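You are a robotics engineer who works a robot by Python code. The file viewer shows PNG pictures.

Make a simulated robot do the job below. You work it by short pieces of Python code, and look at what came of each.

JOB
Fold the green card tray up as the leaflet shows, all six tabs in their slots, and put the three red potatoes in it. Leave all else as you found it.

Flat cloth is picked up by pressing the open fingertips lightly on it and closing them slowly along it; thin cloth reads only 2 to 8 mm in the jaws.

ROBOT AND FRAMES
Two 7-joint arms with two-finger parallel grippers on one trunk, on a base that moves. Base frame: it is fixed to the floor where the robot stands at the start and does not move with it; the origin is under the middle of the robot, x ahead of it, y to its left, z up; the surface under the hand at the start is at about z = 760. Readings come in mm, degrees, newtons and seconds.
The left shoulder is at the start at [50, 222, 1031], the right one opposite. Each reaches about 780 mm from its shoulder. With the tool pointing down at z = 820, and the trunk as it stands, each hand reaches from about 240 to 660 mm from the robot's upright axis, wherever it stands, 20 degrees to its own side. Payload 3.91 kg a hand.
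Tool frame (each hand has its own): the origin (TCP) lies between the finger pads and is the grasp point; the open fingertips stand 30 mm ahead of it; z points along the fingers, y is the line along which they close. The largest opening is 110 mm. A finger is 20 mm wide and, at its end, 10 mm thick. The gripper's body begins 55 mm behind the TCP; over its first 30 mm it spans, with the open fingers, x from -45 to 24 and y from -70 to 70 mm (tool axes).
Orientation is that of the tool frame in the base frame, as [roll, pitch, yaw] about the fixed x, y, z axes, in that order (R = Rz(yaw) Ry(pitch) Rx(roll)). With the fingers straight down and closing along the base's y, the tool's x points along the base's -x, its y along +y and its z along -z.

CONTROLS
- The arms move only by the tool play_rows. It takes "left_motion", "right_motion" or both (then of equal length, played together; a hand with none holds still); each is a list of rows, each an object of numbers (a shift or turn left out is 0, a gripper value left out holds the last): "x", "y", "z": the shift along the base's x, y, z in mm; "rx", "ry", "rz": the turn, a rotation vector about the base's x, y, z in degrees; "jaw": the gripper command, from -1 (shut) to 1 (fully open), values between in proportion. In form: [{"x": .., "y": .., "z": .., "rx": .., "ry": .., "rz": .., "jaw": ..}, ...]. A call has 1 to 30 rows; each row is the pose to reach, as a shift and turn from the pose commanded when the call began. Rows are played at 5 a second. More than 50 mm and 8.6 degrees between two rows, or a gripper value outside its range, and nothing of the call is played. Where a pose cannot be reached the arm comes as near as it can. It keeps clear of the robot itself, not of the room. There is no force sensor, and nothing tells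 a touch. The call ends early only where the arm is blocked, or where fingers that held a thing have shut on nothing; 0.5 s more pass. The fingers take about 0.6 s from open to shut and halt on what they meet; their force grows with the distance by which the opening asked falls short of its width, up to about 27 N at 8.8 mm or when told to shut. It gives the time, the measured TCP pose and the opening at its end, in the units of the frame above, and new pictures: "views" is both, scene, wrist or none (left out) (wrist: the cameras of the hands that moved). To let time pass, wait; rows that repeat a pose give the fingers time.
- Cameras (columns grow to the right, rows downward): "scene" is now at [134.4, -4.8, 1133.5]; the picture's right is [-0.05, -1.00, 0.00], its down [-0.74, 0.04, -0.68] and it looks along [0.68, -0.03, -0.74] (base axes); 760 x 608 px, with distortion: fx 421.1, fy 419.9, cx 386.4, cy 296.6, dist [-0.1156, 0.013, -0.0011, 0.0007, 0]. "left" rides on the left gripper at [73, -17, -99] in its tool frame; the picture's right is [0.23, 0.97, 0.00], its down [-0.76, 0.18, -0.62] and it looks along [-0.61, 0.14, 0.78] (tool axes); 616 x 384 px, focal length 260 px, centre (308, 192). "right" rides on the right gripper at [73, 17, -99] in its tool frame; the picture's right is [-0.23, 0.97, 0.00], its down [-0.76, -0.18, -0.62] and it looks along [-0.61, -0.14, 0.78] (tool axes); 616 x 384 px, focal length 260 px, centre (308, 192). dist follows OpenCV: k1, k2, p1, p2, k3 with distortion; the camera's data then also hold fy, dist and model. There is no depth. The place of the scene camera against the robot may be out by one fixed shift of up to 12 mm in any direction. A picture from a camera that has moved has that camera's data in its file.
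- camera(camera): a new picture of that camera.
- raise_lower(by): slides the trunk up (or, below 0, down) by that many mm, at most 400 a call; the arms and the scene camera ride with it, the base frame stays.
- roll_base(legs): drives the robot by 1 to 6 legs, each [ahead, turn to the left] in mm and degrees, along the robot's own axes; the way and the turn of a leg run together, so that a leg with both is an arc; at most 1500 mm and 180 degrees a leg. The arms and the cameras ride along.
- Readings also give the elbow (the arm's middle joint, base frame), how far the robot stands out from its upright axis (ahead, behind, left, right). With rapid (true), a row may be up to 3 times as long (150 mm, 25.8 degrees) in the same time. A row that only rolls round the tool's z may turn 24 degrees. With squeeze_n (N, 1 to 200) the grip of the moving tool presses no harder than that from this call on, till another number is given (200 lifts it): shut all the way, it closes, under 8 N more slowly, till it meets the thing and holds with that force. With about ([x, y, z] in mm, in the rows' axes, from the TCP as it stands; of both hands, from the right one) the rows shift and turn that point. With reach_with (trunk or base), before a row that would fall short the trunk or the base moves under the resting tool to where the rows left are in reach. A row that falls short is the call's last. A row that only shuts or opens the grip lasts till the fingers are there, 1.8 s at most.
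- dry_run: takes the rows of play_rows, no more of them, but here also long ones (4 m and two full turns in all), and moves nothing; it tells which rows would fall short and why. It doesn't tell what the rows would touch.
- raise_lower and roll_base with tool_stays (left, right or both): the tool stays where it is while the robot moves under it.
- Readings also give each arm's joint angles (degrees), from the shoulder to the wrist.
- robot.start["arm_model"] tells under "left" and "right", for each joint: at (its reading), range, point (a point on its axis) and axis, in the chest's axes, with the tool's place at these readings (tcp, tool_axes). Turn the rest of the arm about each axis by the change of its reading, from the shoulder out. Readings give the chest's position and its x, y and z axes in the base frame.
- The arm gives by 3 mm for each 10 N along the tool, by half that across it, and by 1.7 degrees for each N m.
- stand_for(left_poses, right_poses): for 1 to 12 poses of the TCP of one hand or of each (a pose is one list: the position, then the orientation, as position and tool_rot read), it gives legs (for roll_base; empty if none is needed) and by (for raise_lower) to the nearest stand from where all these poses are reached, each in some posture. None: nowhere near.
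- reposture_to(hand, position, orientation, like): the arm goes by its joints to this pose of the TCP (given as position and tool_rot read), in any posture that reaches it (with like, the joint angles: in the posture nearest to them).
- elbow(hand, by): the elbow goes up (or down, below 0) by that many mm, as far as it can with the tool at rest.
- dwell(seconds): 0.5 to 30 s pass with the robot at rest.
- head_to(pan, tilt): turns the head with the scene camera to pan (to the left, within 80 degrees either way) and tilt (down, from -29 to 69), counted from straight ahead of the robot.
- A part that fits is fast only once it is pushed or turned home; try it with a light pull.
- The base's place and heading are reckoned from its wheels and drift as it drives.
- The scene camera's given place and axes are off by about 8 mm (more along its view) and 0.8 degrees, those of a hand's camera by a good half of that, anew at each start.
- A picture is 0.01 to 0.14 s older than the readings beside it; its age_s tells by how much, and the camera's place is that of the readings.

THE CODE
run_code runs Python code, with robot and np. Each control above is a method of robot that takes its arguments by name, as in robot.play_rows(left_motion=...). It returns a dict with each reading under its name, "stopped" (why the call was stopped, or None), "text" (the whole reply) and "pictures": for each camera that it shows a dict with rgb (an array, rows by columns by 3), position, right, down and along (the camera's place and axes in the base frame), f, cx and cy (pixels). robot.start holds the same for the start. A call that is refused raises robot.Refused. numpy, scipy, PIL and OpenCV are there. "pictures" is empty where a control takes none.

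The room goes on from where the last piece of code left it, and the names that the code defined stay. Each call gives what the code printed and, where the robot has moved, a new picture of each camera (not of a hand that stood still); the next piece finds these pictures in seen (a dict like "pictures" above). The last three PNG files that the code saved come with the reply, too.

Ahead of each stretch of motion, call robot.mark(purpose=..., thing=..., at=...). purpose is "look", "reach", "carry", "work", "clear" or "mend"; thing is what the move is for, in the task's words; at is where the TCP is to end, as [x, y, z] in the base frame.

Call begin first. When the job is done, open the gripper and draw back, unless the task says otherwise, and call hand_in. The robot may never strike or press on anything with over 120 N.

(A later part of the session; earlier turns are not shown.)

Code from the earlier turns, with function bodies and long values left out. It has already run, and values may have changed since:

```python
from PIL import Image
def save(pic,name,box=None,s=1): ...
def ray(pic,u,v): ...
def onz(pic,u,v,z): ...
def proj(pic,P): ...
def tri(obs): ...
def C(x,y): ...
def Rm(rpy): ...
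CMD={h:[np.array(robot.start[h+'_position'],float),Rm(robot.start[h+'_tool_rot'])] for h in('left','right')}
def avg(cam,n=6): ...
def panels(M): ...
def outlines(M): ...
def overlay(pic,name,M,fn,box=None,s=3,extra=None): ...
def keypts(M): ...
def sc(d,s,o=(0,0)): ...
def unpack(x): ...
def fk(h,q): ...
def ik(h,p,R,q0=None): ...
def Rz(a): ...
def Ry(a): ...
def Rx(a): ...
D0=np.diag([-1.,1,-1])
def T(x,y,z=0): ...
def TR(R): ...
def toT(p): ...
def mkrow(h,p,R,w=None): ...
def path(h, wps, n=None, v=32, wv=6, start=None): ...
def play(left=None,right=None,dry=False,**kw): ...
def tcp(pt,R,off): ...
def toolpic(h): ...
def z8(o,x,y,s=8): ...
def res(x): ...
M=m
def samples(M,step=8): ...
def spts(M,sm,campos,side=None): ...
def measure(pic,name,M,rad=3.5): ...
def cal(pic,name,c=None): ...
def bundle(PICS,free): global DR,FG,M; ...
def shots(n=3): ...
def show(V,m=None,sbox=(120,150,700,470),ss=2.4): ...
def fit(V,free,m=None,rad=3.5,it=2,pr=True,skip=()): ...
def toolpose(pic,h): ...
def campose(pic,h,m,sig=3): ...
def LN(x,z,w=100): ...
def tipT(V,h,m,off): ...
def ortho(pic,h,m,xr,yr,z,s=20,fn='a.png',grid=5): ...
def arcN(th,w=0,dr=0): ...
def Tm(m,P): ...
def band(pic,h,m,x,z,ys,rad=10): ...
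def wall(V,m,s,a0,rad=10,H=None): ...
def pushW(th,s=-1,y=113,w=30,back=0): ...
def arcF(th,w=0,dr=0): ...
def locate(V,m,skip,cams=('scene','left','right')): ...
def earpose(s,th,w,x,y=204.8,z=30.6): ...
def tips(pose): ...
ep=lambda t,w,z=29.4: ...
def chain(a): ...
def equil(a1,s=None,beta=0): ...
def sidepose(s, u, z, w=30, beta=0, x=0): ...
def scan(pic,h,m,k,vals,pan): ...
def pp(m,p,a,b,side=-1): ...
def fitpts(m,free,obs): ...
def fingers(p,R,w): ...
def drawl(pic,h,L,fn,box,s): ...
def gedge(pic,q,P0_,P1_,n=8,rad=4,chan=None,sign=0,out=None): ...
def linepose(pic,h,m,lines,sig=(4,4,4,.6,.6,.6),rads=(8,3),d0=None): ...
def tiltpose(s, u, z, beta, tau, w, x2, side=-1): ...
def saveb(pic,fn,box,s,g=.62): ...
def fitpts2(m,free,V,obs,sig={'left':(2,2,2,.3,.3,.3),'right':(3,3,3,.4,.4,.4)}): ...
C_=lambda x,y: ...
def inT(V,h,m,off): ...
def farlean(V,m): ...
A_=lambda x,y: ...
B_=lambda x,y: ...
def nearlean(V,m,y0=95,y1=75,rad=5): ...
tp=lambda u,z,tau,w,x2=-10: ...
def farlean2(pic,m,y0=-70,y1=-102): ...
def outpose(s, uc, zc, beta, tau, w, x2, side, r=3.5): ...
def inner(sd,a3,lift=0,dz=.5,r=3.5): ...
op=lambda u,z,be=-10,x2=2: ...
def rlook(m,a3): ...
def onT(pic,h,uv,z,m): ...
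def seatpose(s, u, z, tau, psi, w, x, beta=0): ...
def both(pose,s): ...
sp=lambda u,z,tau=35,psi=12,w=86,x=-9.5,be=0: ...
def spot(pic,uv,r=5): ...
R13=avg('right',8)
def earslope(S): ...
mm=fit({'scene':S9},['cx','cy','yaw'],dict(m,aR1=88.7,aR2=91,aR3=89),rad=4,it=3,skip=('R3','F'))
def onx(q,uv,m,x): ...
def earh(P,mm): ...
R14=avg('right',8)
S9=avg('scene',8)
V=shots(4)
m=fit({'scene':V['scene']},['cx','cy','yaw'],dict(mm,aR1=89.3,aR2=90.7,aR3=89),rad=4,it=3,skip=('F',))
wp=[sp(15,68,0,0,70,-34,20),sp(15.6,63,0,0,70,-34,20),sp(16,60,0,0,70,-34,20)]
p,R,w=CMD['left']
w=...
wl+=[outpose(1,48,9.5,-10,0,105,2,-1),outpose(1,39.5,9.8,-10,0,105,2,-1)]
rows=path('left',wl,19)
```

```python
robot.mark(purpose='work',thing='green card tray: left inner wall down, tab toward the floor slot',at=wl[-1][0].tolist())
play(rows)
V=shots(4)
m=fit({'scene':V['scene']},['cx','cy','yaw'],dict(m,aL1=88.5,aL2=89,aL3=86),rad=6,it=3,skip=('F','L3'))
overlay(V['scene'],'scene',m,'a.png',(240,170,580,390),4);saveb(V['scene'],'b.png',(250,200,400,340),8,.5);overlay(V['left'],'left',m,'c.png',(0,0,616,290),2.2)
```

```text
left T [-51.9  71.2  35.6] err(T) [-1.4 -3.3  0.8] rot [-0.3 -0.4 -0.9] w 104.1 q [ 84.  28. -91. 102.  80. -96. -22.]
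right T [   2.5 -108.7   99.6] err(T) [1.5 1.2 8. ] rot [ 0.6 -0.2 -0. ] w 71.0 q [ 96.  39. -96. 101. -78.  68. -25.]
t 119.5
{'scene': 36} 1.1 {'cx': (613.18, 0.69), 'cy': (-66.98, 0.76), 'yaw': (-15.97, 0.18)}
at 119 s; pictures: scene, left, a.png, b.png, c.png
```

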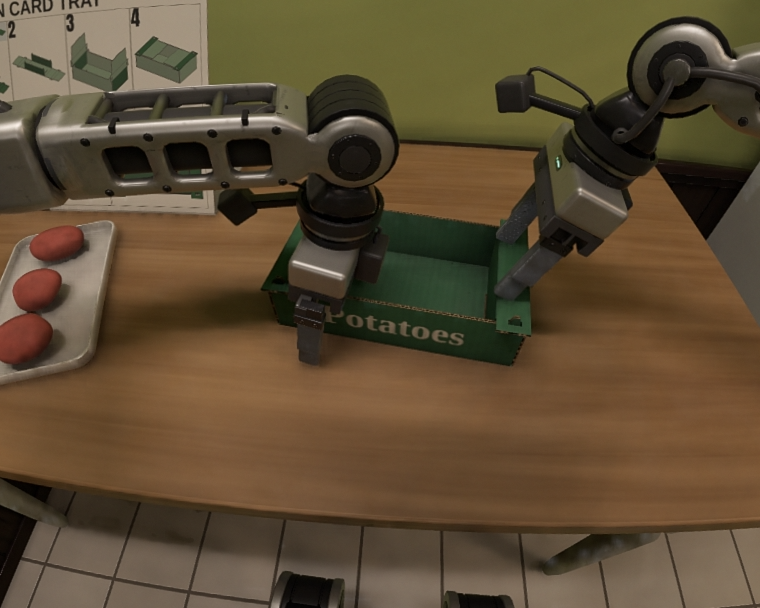

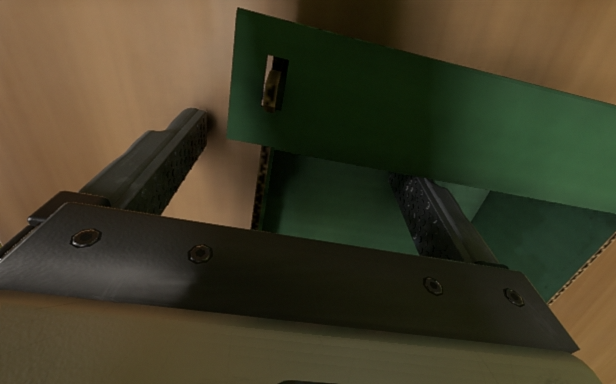

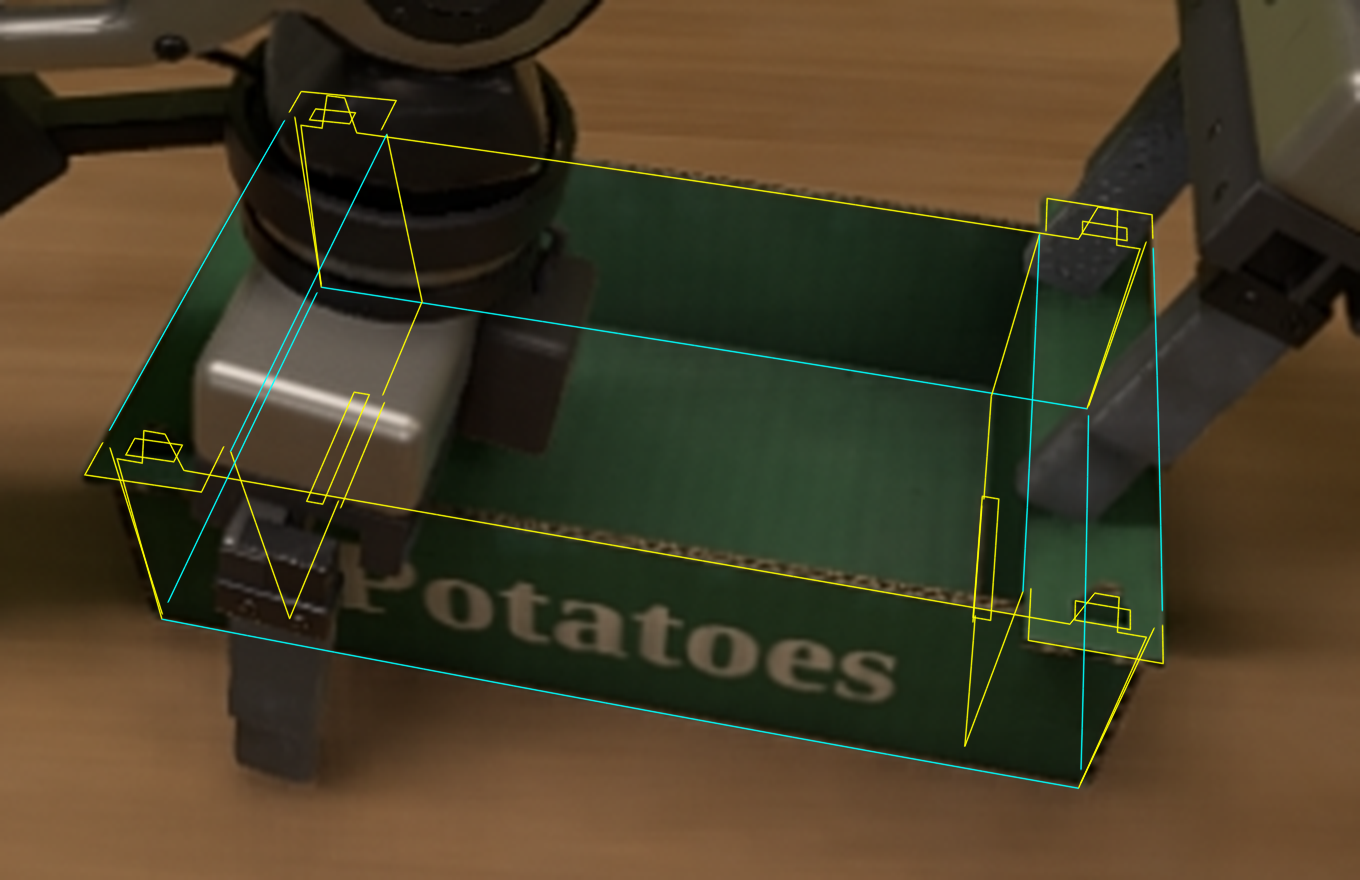

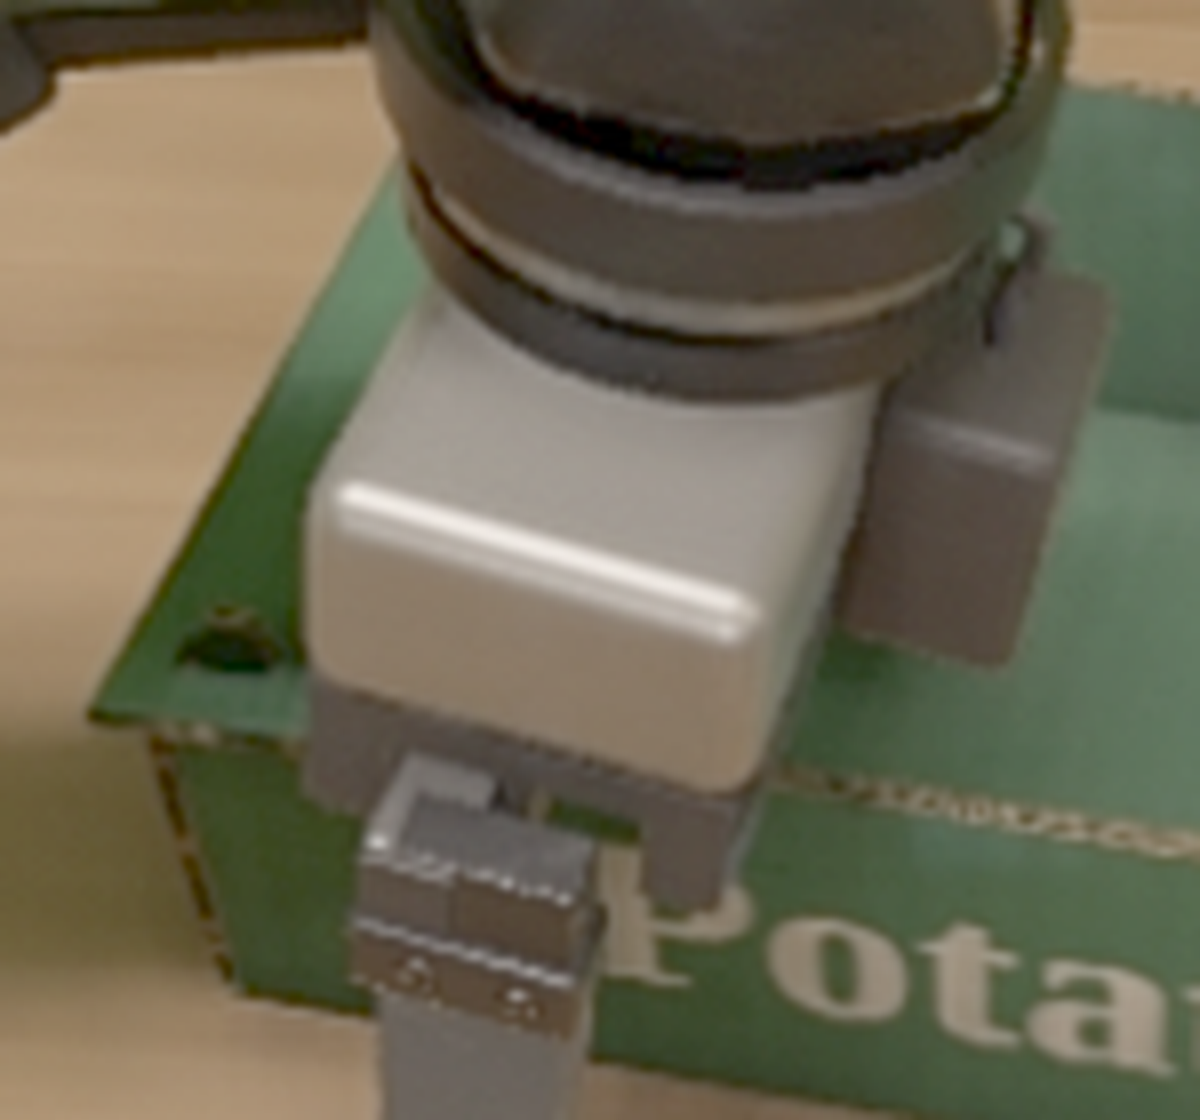

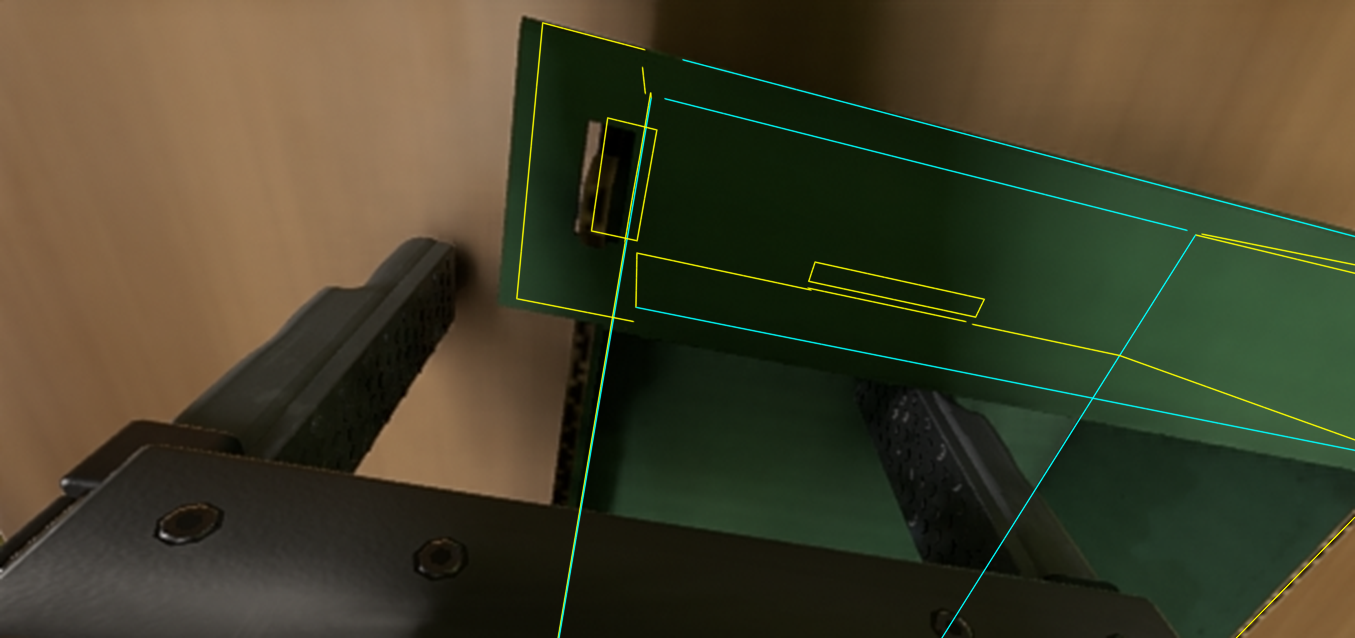

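```python
def lp(u,z,tau=35,psi=12,w=86,x=12.5,be=0):
    R=TR(Rz(-psi)@Rx(-be)@Ry(tau)@Rz(-90)@D0);return (tcp(T(x,125-u,z),R,(10,w/2,30)),R,w)
wl=[lp(30.6,7.6,1,0,105,2,-10),lp(31.6,17,16,0,100,4,-8),lp(32.2,24,31,2,91,7,-6),lp(32.4,25,35,6,86,10,-3),lp(32.2,24.8,35,11),lp(31.8,24)]
rows=path('left',wl[:1],3)+path('left',wl[1:],12,start=wl[0])
for r_ in rows: print(*both(r_,1),round(r_[2]))
play(rows,dry=True)
```

```text
[-103.    90.9    7.7] [ 2.  91.   7.1] 105
[-103.    92.7    8.7] [ 2.  93.   7.4] 105
[-103.    94.1    9.4] [ 2.  94.4  7.6] 105
[-102.    93.    15.3] [ 2.3 94.3  9.3] 104
[-100.3   91.8   22.7] [ 2.7 94.2 11.4] 104
[-97.8  90.6  31.1] [ 3.1 94.  13.7] 102
[-94.2  89.7  40. ] [ 3.7 93.6 16. ] 101
[-89.5  89.5  49.1] [ 4.4 93.1 18.1] 99
[-83.4  89.4  58.4] [ 5.2 92.6 20.6] 96
[-76.5  89.8  66.3] [ 6.1 92.5 22.9] 93
[-69.6  91.1  71.4] [ 7.3 92.9 24.2] 90
[-61.9  95.9  73.9] [ 9.2 92.7 25. ] 86
[-58.4 100.9  74.4] [11.4 92.6 24.9] 86
[-56.8 105.6  74.2] [12.4 92.7 24.8] 86
[-56.4 107.8  73.3] [12.5 93.2 24. ] 86
every row is in reach
at 119 s; pictures: scene
```

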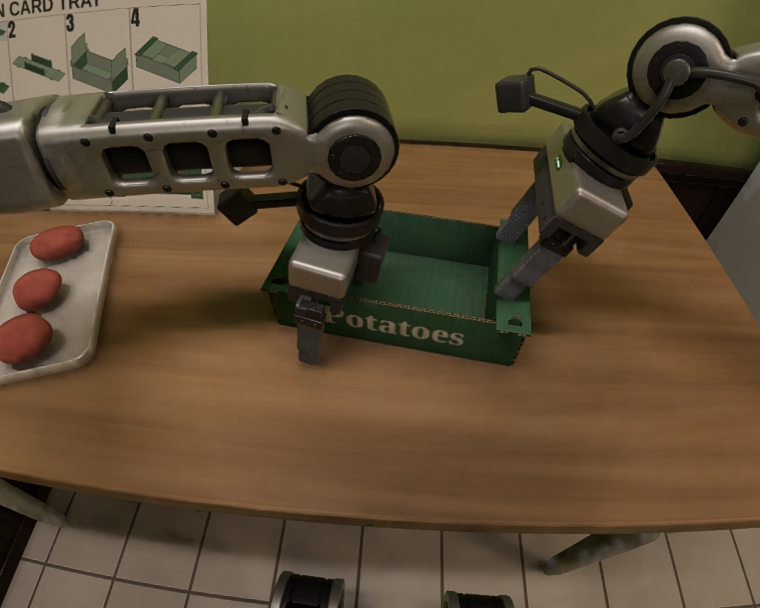

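```python
robot.mark(purpose='work',thing='green card tray: left inner wall tab to its slot, other finger over the ledge',at=wl[-1][0].tolist())
play(rows)
V=shots(6)
m=fit({'scene':V['scene']},['cx','cy','yaw'],dict(m,aL1=88.8,aL2=87,aL3=91),rad=5,it=3,skip=('F','L3'))
m=fit({'scene':V['scene']},['aL1','aL2','aL3'],m,rad=5,it=3,skip=('F',))
overlay(V['scene'],'scene',m,'a.png',(240,170,580,390),4);saveb(V['scene'],'b.png',(250,200,400,340),8,.45);overlay(V['left'],'left',m,'c.png',(0,0,616,290),2.2)
```

```text
left T [-6.4 88.3 73.9] err(T) [0.8 1.2 0.7] rot [-0.2 -0.1 -0.1] w 86.4 q [  93.   10. -106.   55.  117. -111.  -64.]
right T [   2.6 -108.7   99.6] err(T) [1.6 1.2 8. ] rot [ 0.6 -0.2 -0. ] w 71.0 q [ 97.  39. -97. 101. -77.  68. -25.]
t 122.9
{'scene': 37} 0.83 {'cx': (613.15, 0.65), 'cy': (-66.86, 0.75), 'yaw': (-15.93, 0.14)}
{'scene': 37} 0.83 {'aL1': (88.69, 0.37), 'aL2': (86.78, 1.51), 'aL3': (98.03, 10.0)}
at 123 s; pictures: scene, left, a.png, b.png, c.png
```

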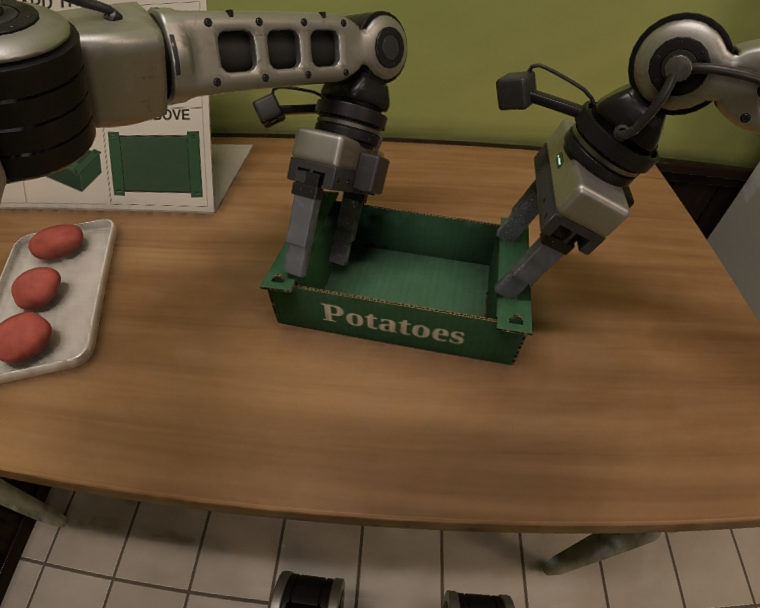

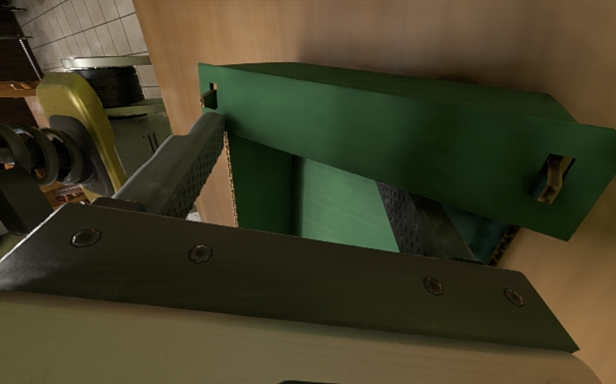

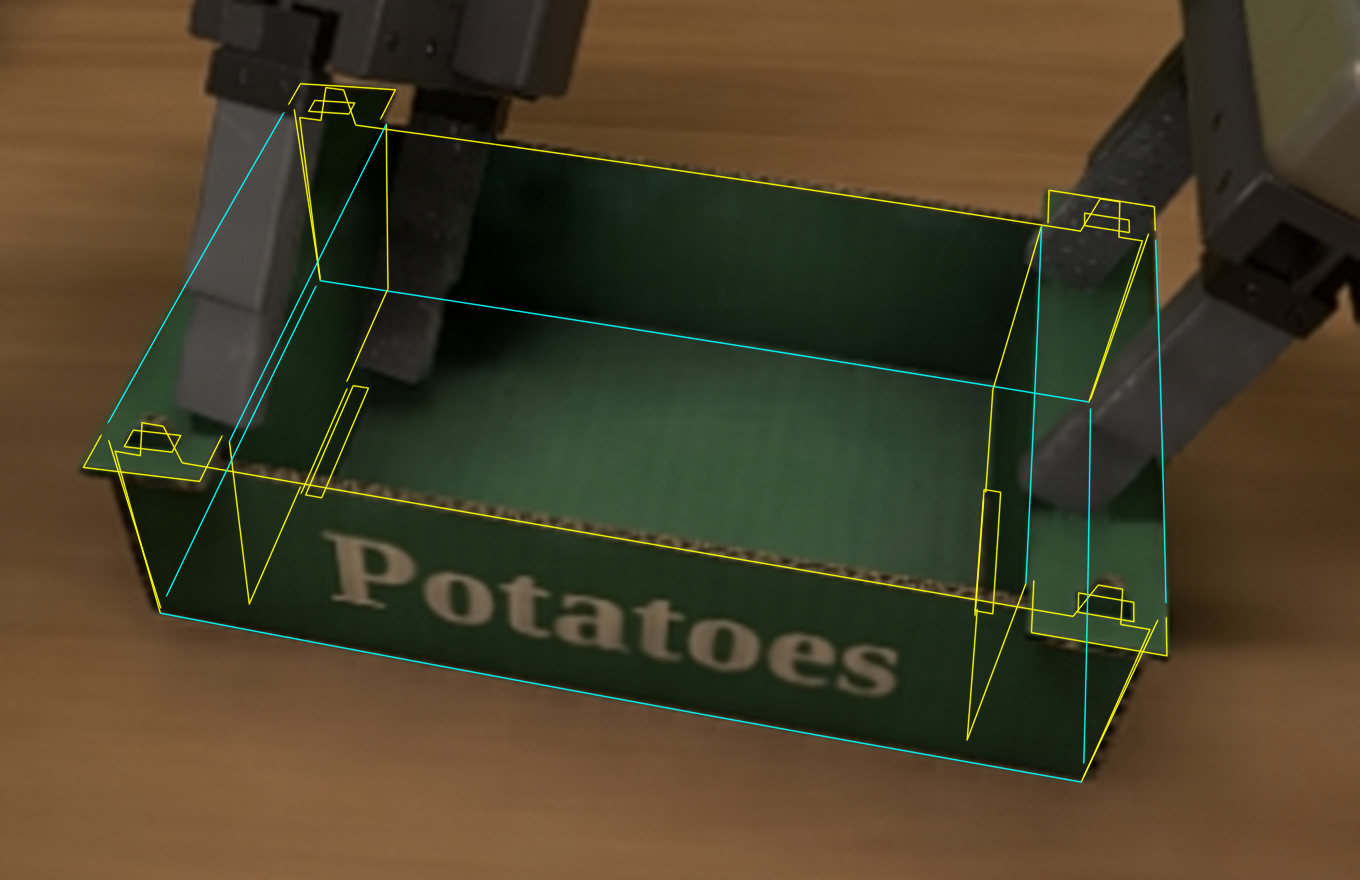

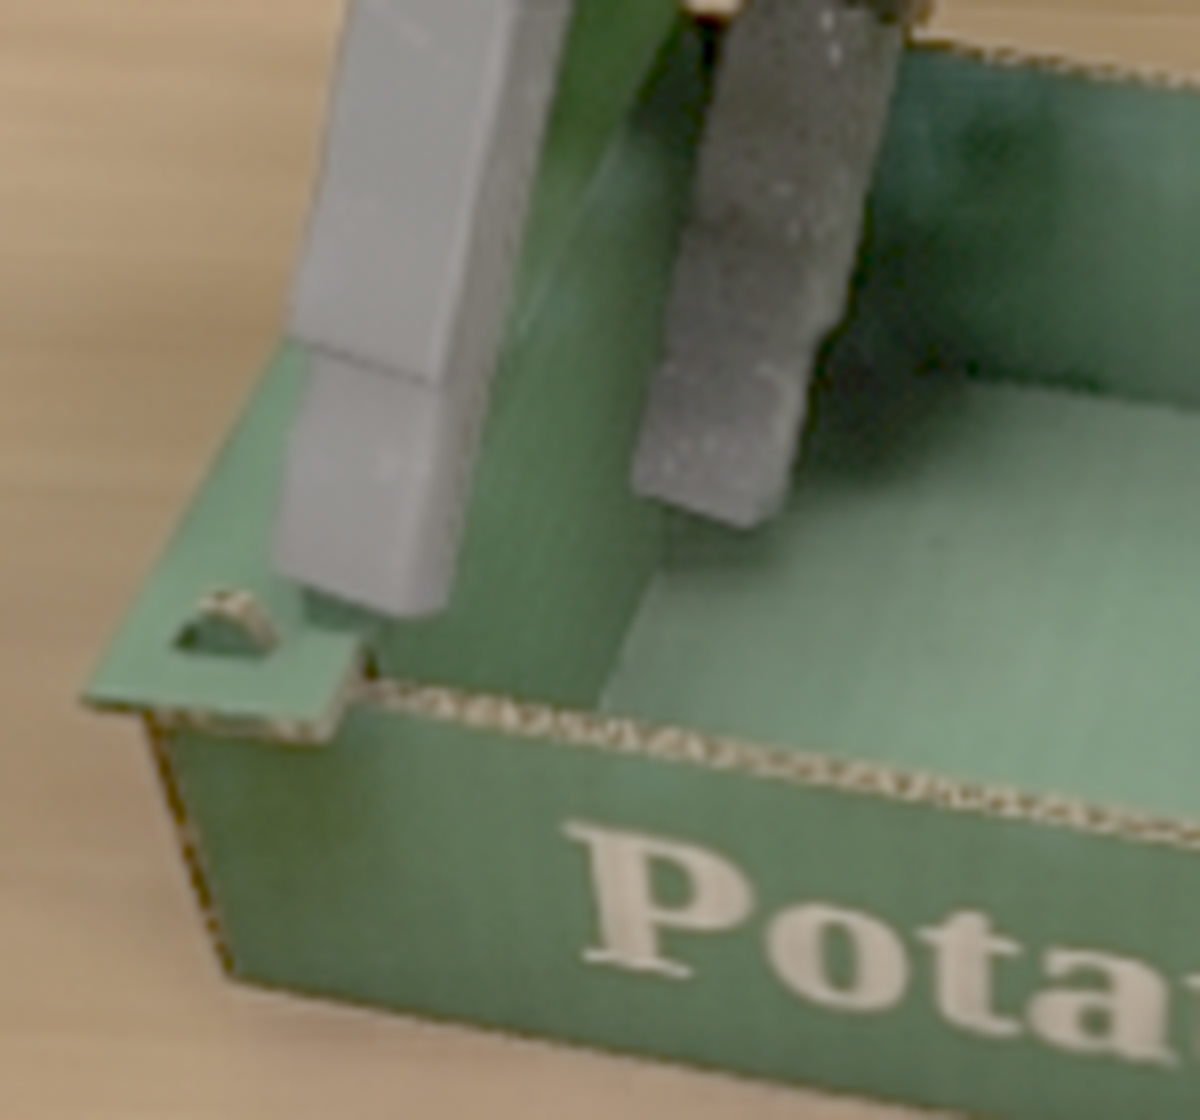

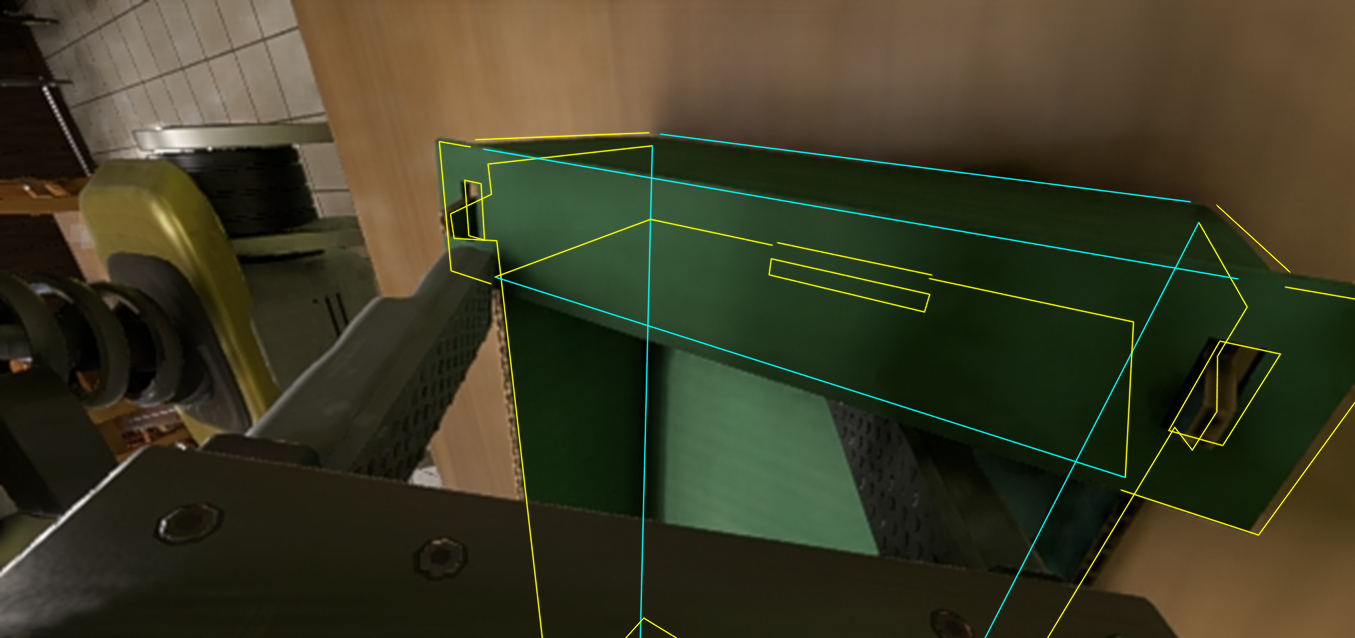

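```python
def tabedge(S,m,y=90):
    q=cal(S,'scene')
    o=gedge(S,q,Tm(m,(-14,y,1.45))[0],Tm(m,(4,y,1.45))[0],3,5,(1,1,1),0,Rz(m['yaw'])@[0,-1,0])
    print('left tab edge',[onT(S,'scene',a[1],1.45,m).round(2).tolist() for a in o])
    o=gedge(S,q,Tm(m,(-5,-92.6,1.45))[0],Tm(m,(18,-92.6,1.45))[0],3,3,(1,-1,0),0,Rz(m['yaw'])@[0,-1,0])
    print('right slot edge',[onT(S,'scene',a[1],1.45,m).round(2).tolist() for a in o])
S10=avg('scene',10)
m=fit({'scene':S10},['cx','cy','yaw'],dict(m,aL3=92),rad=4,it=2,skip=('F','L3'))
tabedge(S10,m)
print('near-left corner',onT(S10,'scene',(228/8+250-.5,978/8+200-.5),0,m))
saveb(S10,'a.png',(305,255,375,305),18,.45)
```

```text
{'scene': 38} 0.76 {'cx': (613.36, 0.64), 'cy': (-66.81, 0.75), 'yaw': (-15.91, 0.14)}
left tab edge [[-10.76, 90.86], [-4.82, 90.62], [1.22, 90.75]]
right slot edge [[-1.27, -91.84], [6.42, -92.06], [14.07, -91.94]]
near-left corner [-70.5 125.3]
at 123 s; pictures: a.png
```

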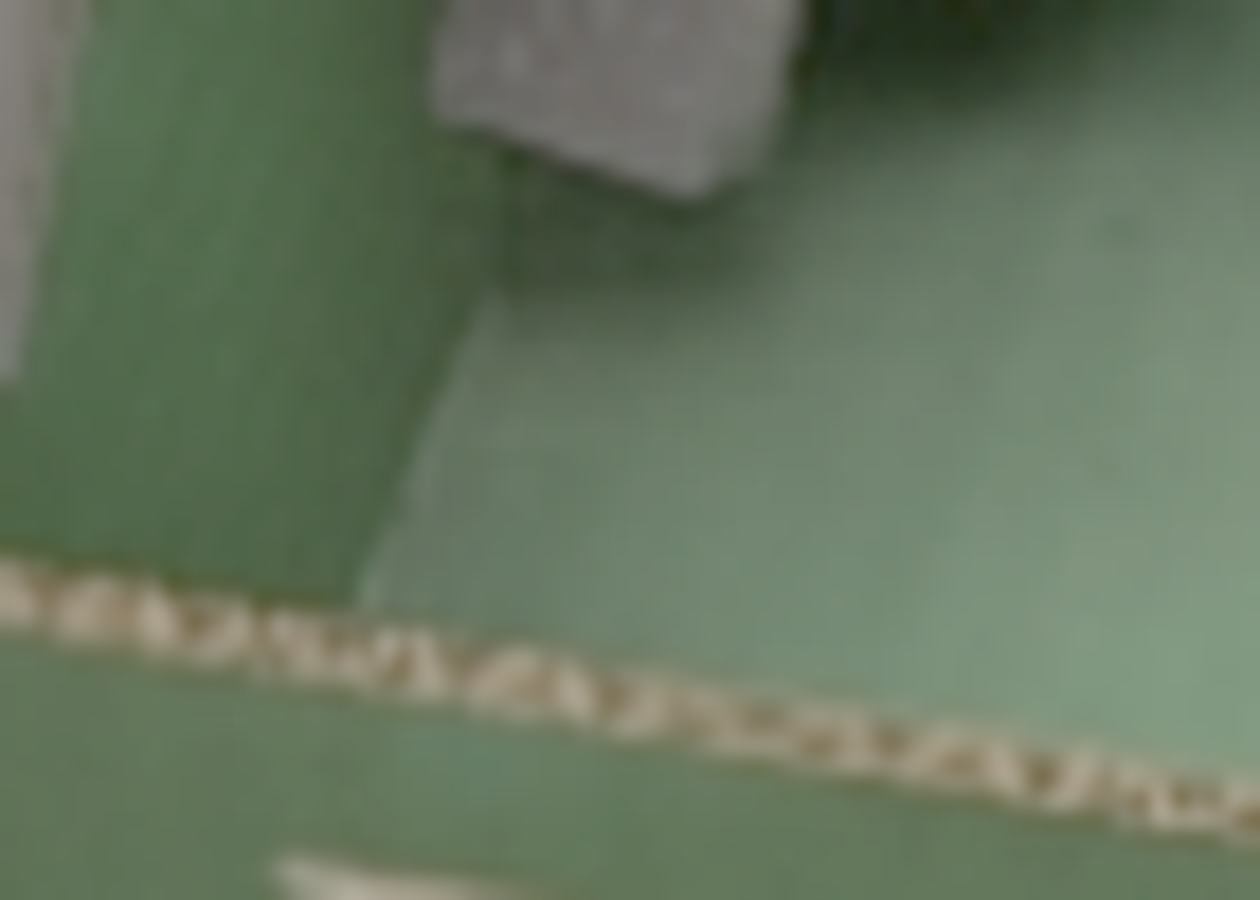

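```python
wp=[lp(30.6,22.8),lp(29.6,21.5)]
robot.mark(purpose='work',thing='green card tray: left inner wall tab over its slot',at=wp[-1][0].tolist())
play(wp)
S11=avg('scene',10);L11=avg('left',6)
m=fit({'scene':S11},['cx','cy','yaw'],dict(m,aL3=92),rad=4,it=2,skip=('F','L3'))
tabedge(S11,m,93)
saveb(S11,'a.png',(305,255,375,305),18,.45)
```

```text
left T [-6.2 89.4 72.1] err(T) [1.  0.1 1.4] rot [-0.3 -0.1 -0.1] w 86.4 q [  93.   10. -106.   54.  117. -111.  -64.]
right T [   2.6 -108.7   99.6] err(T) [1.6 1.2 8. ] rot [ 0.6 -0.2 -0. ] w 71.0 q [ 97.  39. -97. 101. -77.  68. -25.]
t 123.6
{'scene': 35} 0.79 {'cx': (613.11, 0.67), 'cy': (-66.84, 0.75), 'yaw': (-15.96, 0.14)}
left tab edge [[-10.96, 93.02], [-4.92, 93.14], [1.08, 93.14]]
right slot edge [[-1.22, -91.81], [6.47, -92.03], [14.12, -91.91]]
at 124 s; pictures: scene, a.png
```

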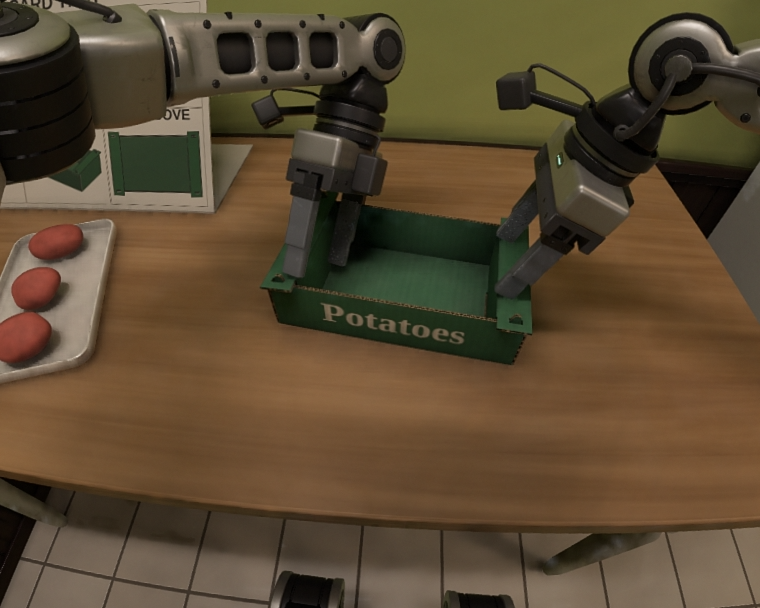

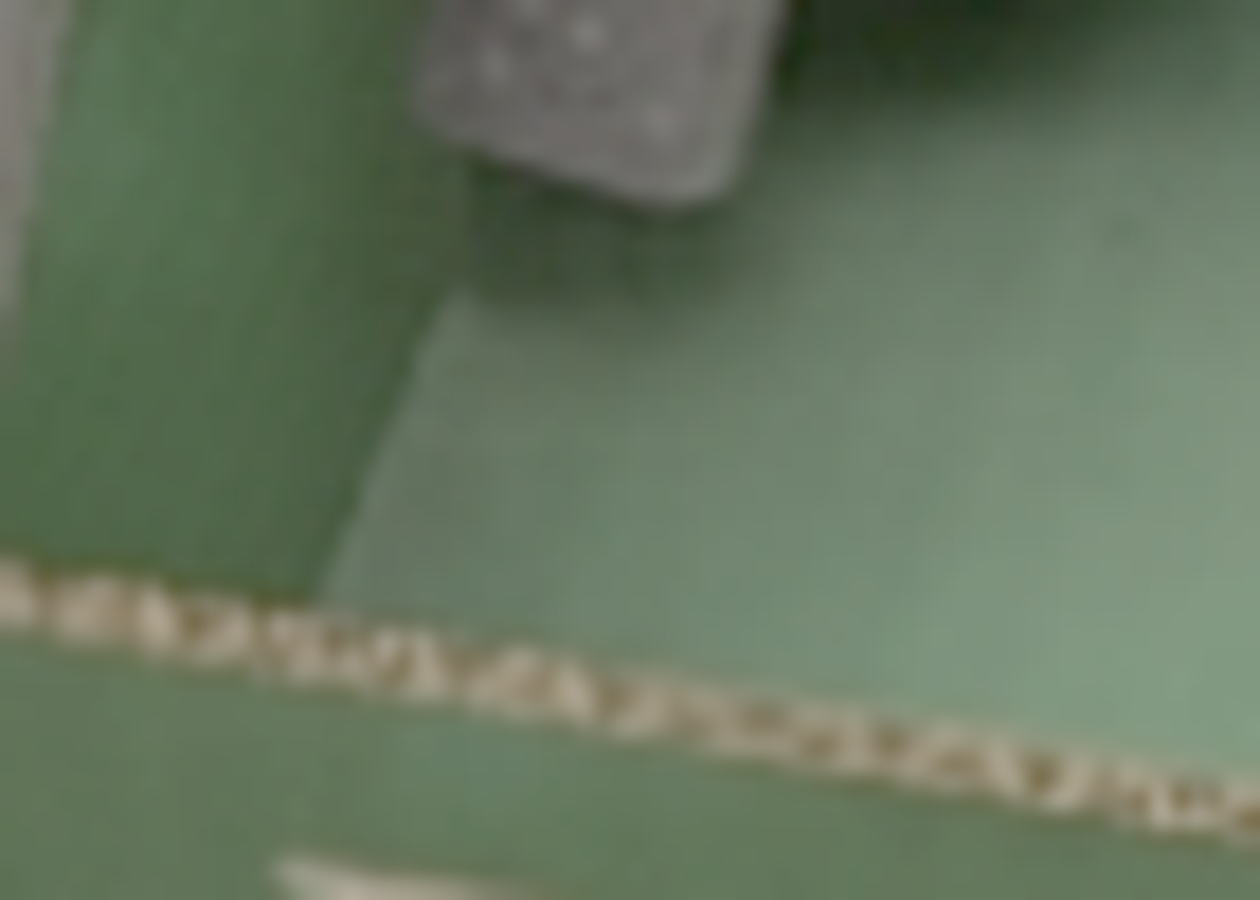

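```python
wp=[lp(28.7,21),lp(28.4,19,be=-.2),lp(28.1,16.5,x=12.2,be=-.5),lp(27.8,14.5,x=12,be=-.9)]
robot.mark(purpose='work',thing='green card tray: press the left ledge so the tab goes into the floor slot',at=wp[-1][0].tolist())
play(wp)
S12=avg('scene',10);L12=avg('left',6)
m=fit({'scene':S12},['cx','cy','yaw','aL1','aL2'],dict(m,aL3=90,aL2=90),rad=4,it=2,skip=('F','L3'))
tabedge(S12,m,93)
saveb(S12,'a.png',(305,255,375,305),18,.45)
ims=[(255*(P['rgb'][260:305,255:310]/255.)**.45).astype(np.uint8) for P in(S11,S12)]
Image.fromarray(np.hstack(ims)).resize((110*13,45*13),Image.LANCZOS).save('b.png')
ims=[(255*(P['rgb'][130:270,480:600]/255.)**.45).astype(np.uint8) for P in(L11,L12)]
Image.fromarray(np.hstack(ims)).resize((240*6,140*6),Image.LANCZOS).save('c.png')
```

```text
left T [-6.6 89.7 69.5] err(T) [ 1.2 -0.7  5.9] rot [-0.   0.4 -0.2] w 86.7 q [  93.   10. -108.   53.  117. -111.  -65.]
right T [   2.6 -108.7   99.6] err(T) [1.6 1.2 8. ] rot [ 0.6 -0.1  0.1] w 71.0 q [ 96.  39. -97. 101. -77.  67. -25.]
t 124.8
{'scene': 38} 0.77 {'cx': (613.41, 0.69), 'cy': (-66.74, 0.76), 'yaw': (-15.76, 0.15), 'aL1': (88.38, 0.39), 'aL2': (90.13, 2.32)}
left tab edge [[-10.9, 93.37], [-4.82, 93.62], [1.22, 93.75]]
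right slot edge [[-1.24, -92.02], [6.41, -91.9], [14.06, -91.78]]
at 125 s; pictures: scene, a.png, b.png, c.png
```

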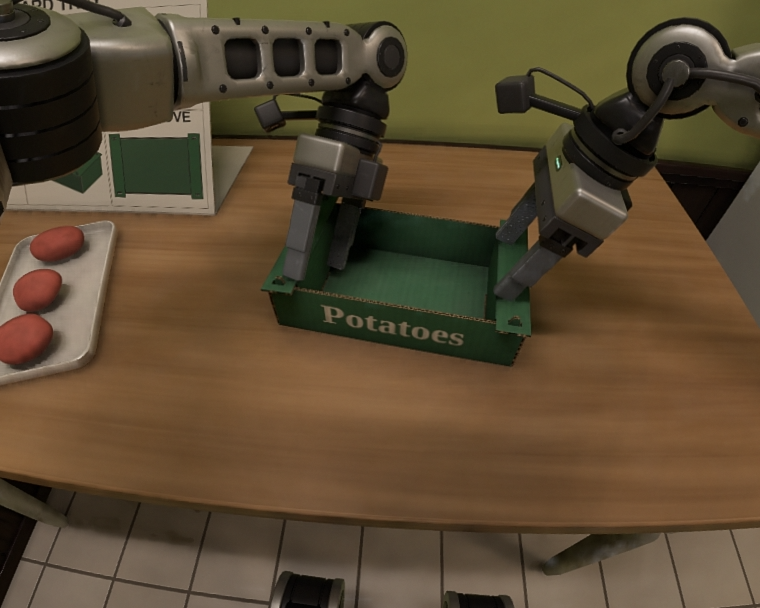

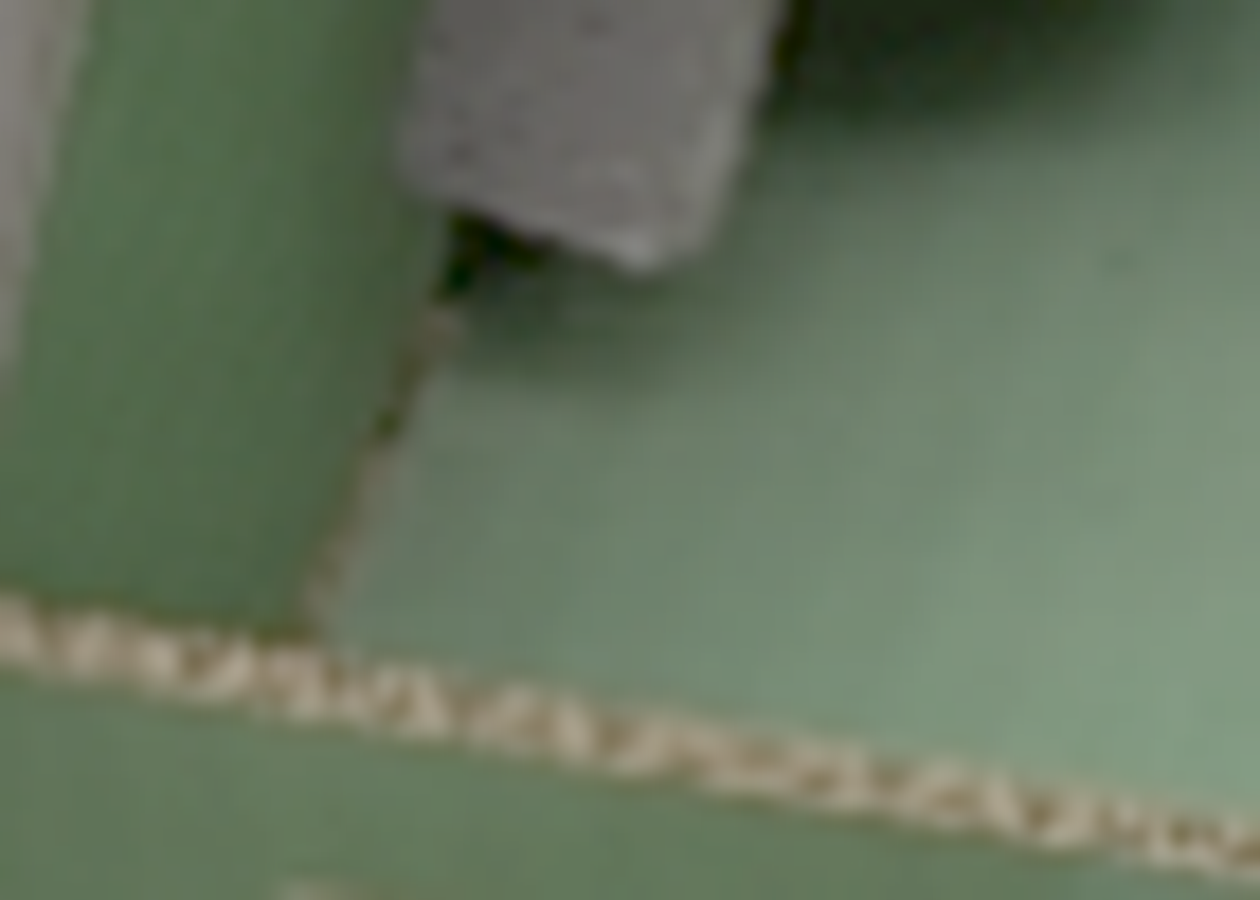

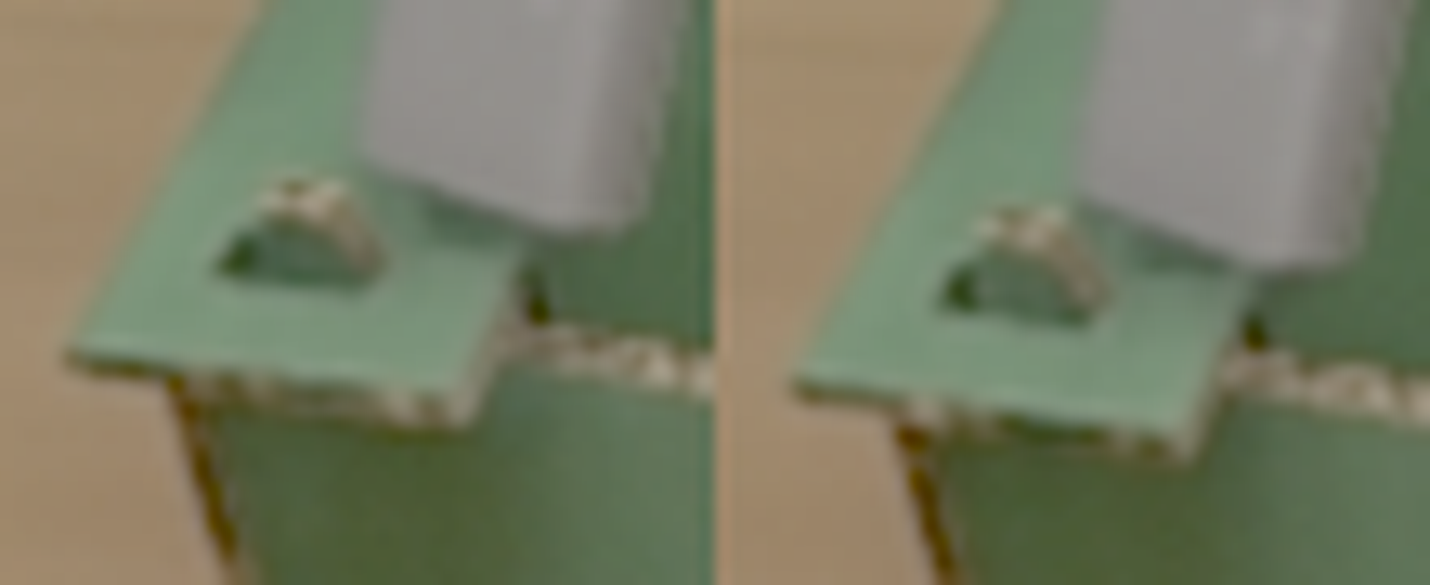

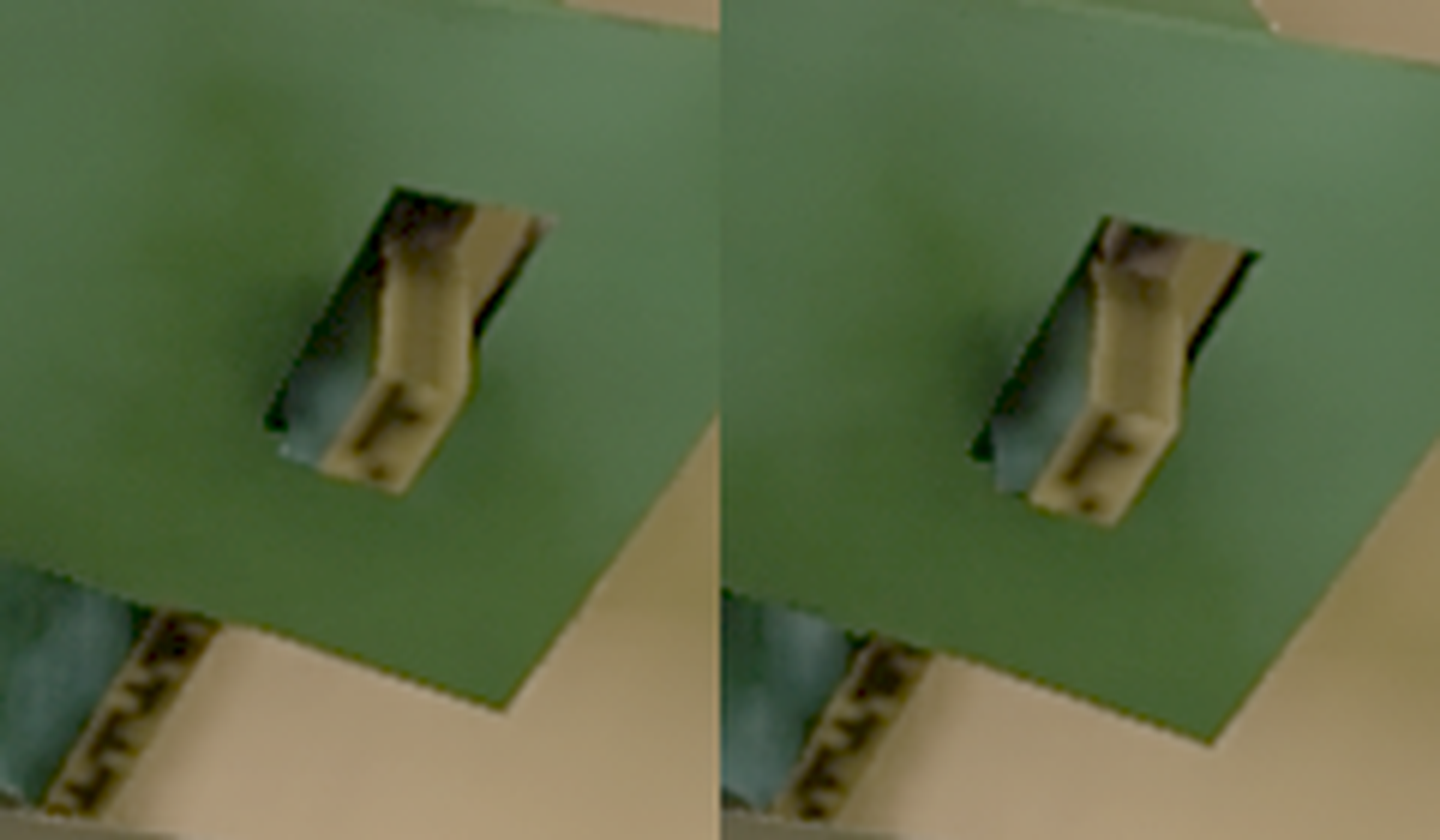

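```python
wp=[lp(27.8,12.2,34.8,x=11.7,be=-1),lp(27.7,10.3,34.5,x=11.4,be=-1)]
robot.mark(purpose='work',thing='green card tray: press the left inner wall tab home',at=wp[-1][0].tolist())
play(wp)
S13=avg('scene',10);L13=avg('left',6)
m=fit({'scene':S13},['cx','cy','yaw','aL1','aL2'],dict(m,aL3=90,aL2=90),rad=4,it=2,skip=('F','L3'))
tabedge(S13,m,93)
saveb(S13,'a.png',(305,255,375,305),18,.45)
ims=[(255*(P['rgb'][260:305,255:310]/255.)**.45).astype(np.uint8) for P in(S12,S13)]
Image.fromarray(np.hstack(ims)).resize((110*13,45*13),Image.LANCZOS).save('b.png')
ims=[(255*(P['rgb'][130:270,480:600]/255.)**.45).astype(np.uint8) for P in(L12,L13)]
Image.fromarray(np.hstack(ims)).resize((240*6,140*6),Image.LANCZOS).save('c.png')
```

```text
left T [-7.4 88.9 68.6] err(T) [ 1.5 -1.7  9.4] rot [ 0.2  1.1 -0.1] w 86.7 q [  93.   10. -108.   53.  117. -111.  -64.]
right T [   2.5 -108.7   99.6] err(T) [1.5 1.2 8. ] rot [ 0.6 -0.1  0.1] w 71.0 q [ 96.  39. -97. 101. -77.  67. -25.]
t 125.4
{'scene': 37} 0.82 {'cx': (613.4, 0.69), 'cy': (-66.7, 0.76), 'yaw': (-15.74, 0.14), 'aL1': (88.25, 0.39), 'aL2': (88.76, 2.39)}
left tab edge [[-11.03, 92.87], [-4.92, 93.24], [1.3, 93.99]]
right slot edge [[-1.26, -91.84], [6.43, -92.06], [14.07, -91.82]]
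at 126 s; pictures: scene, a.png, b.png, c.png
```

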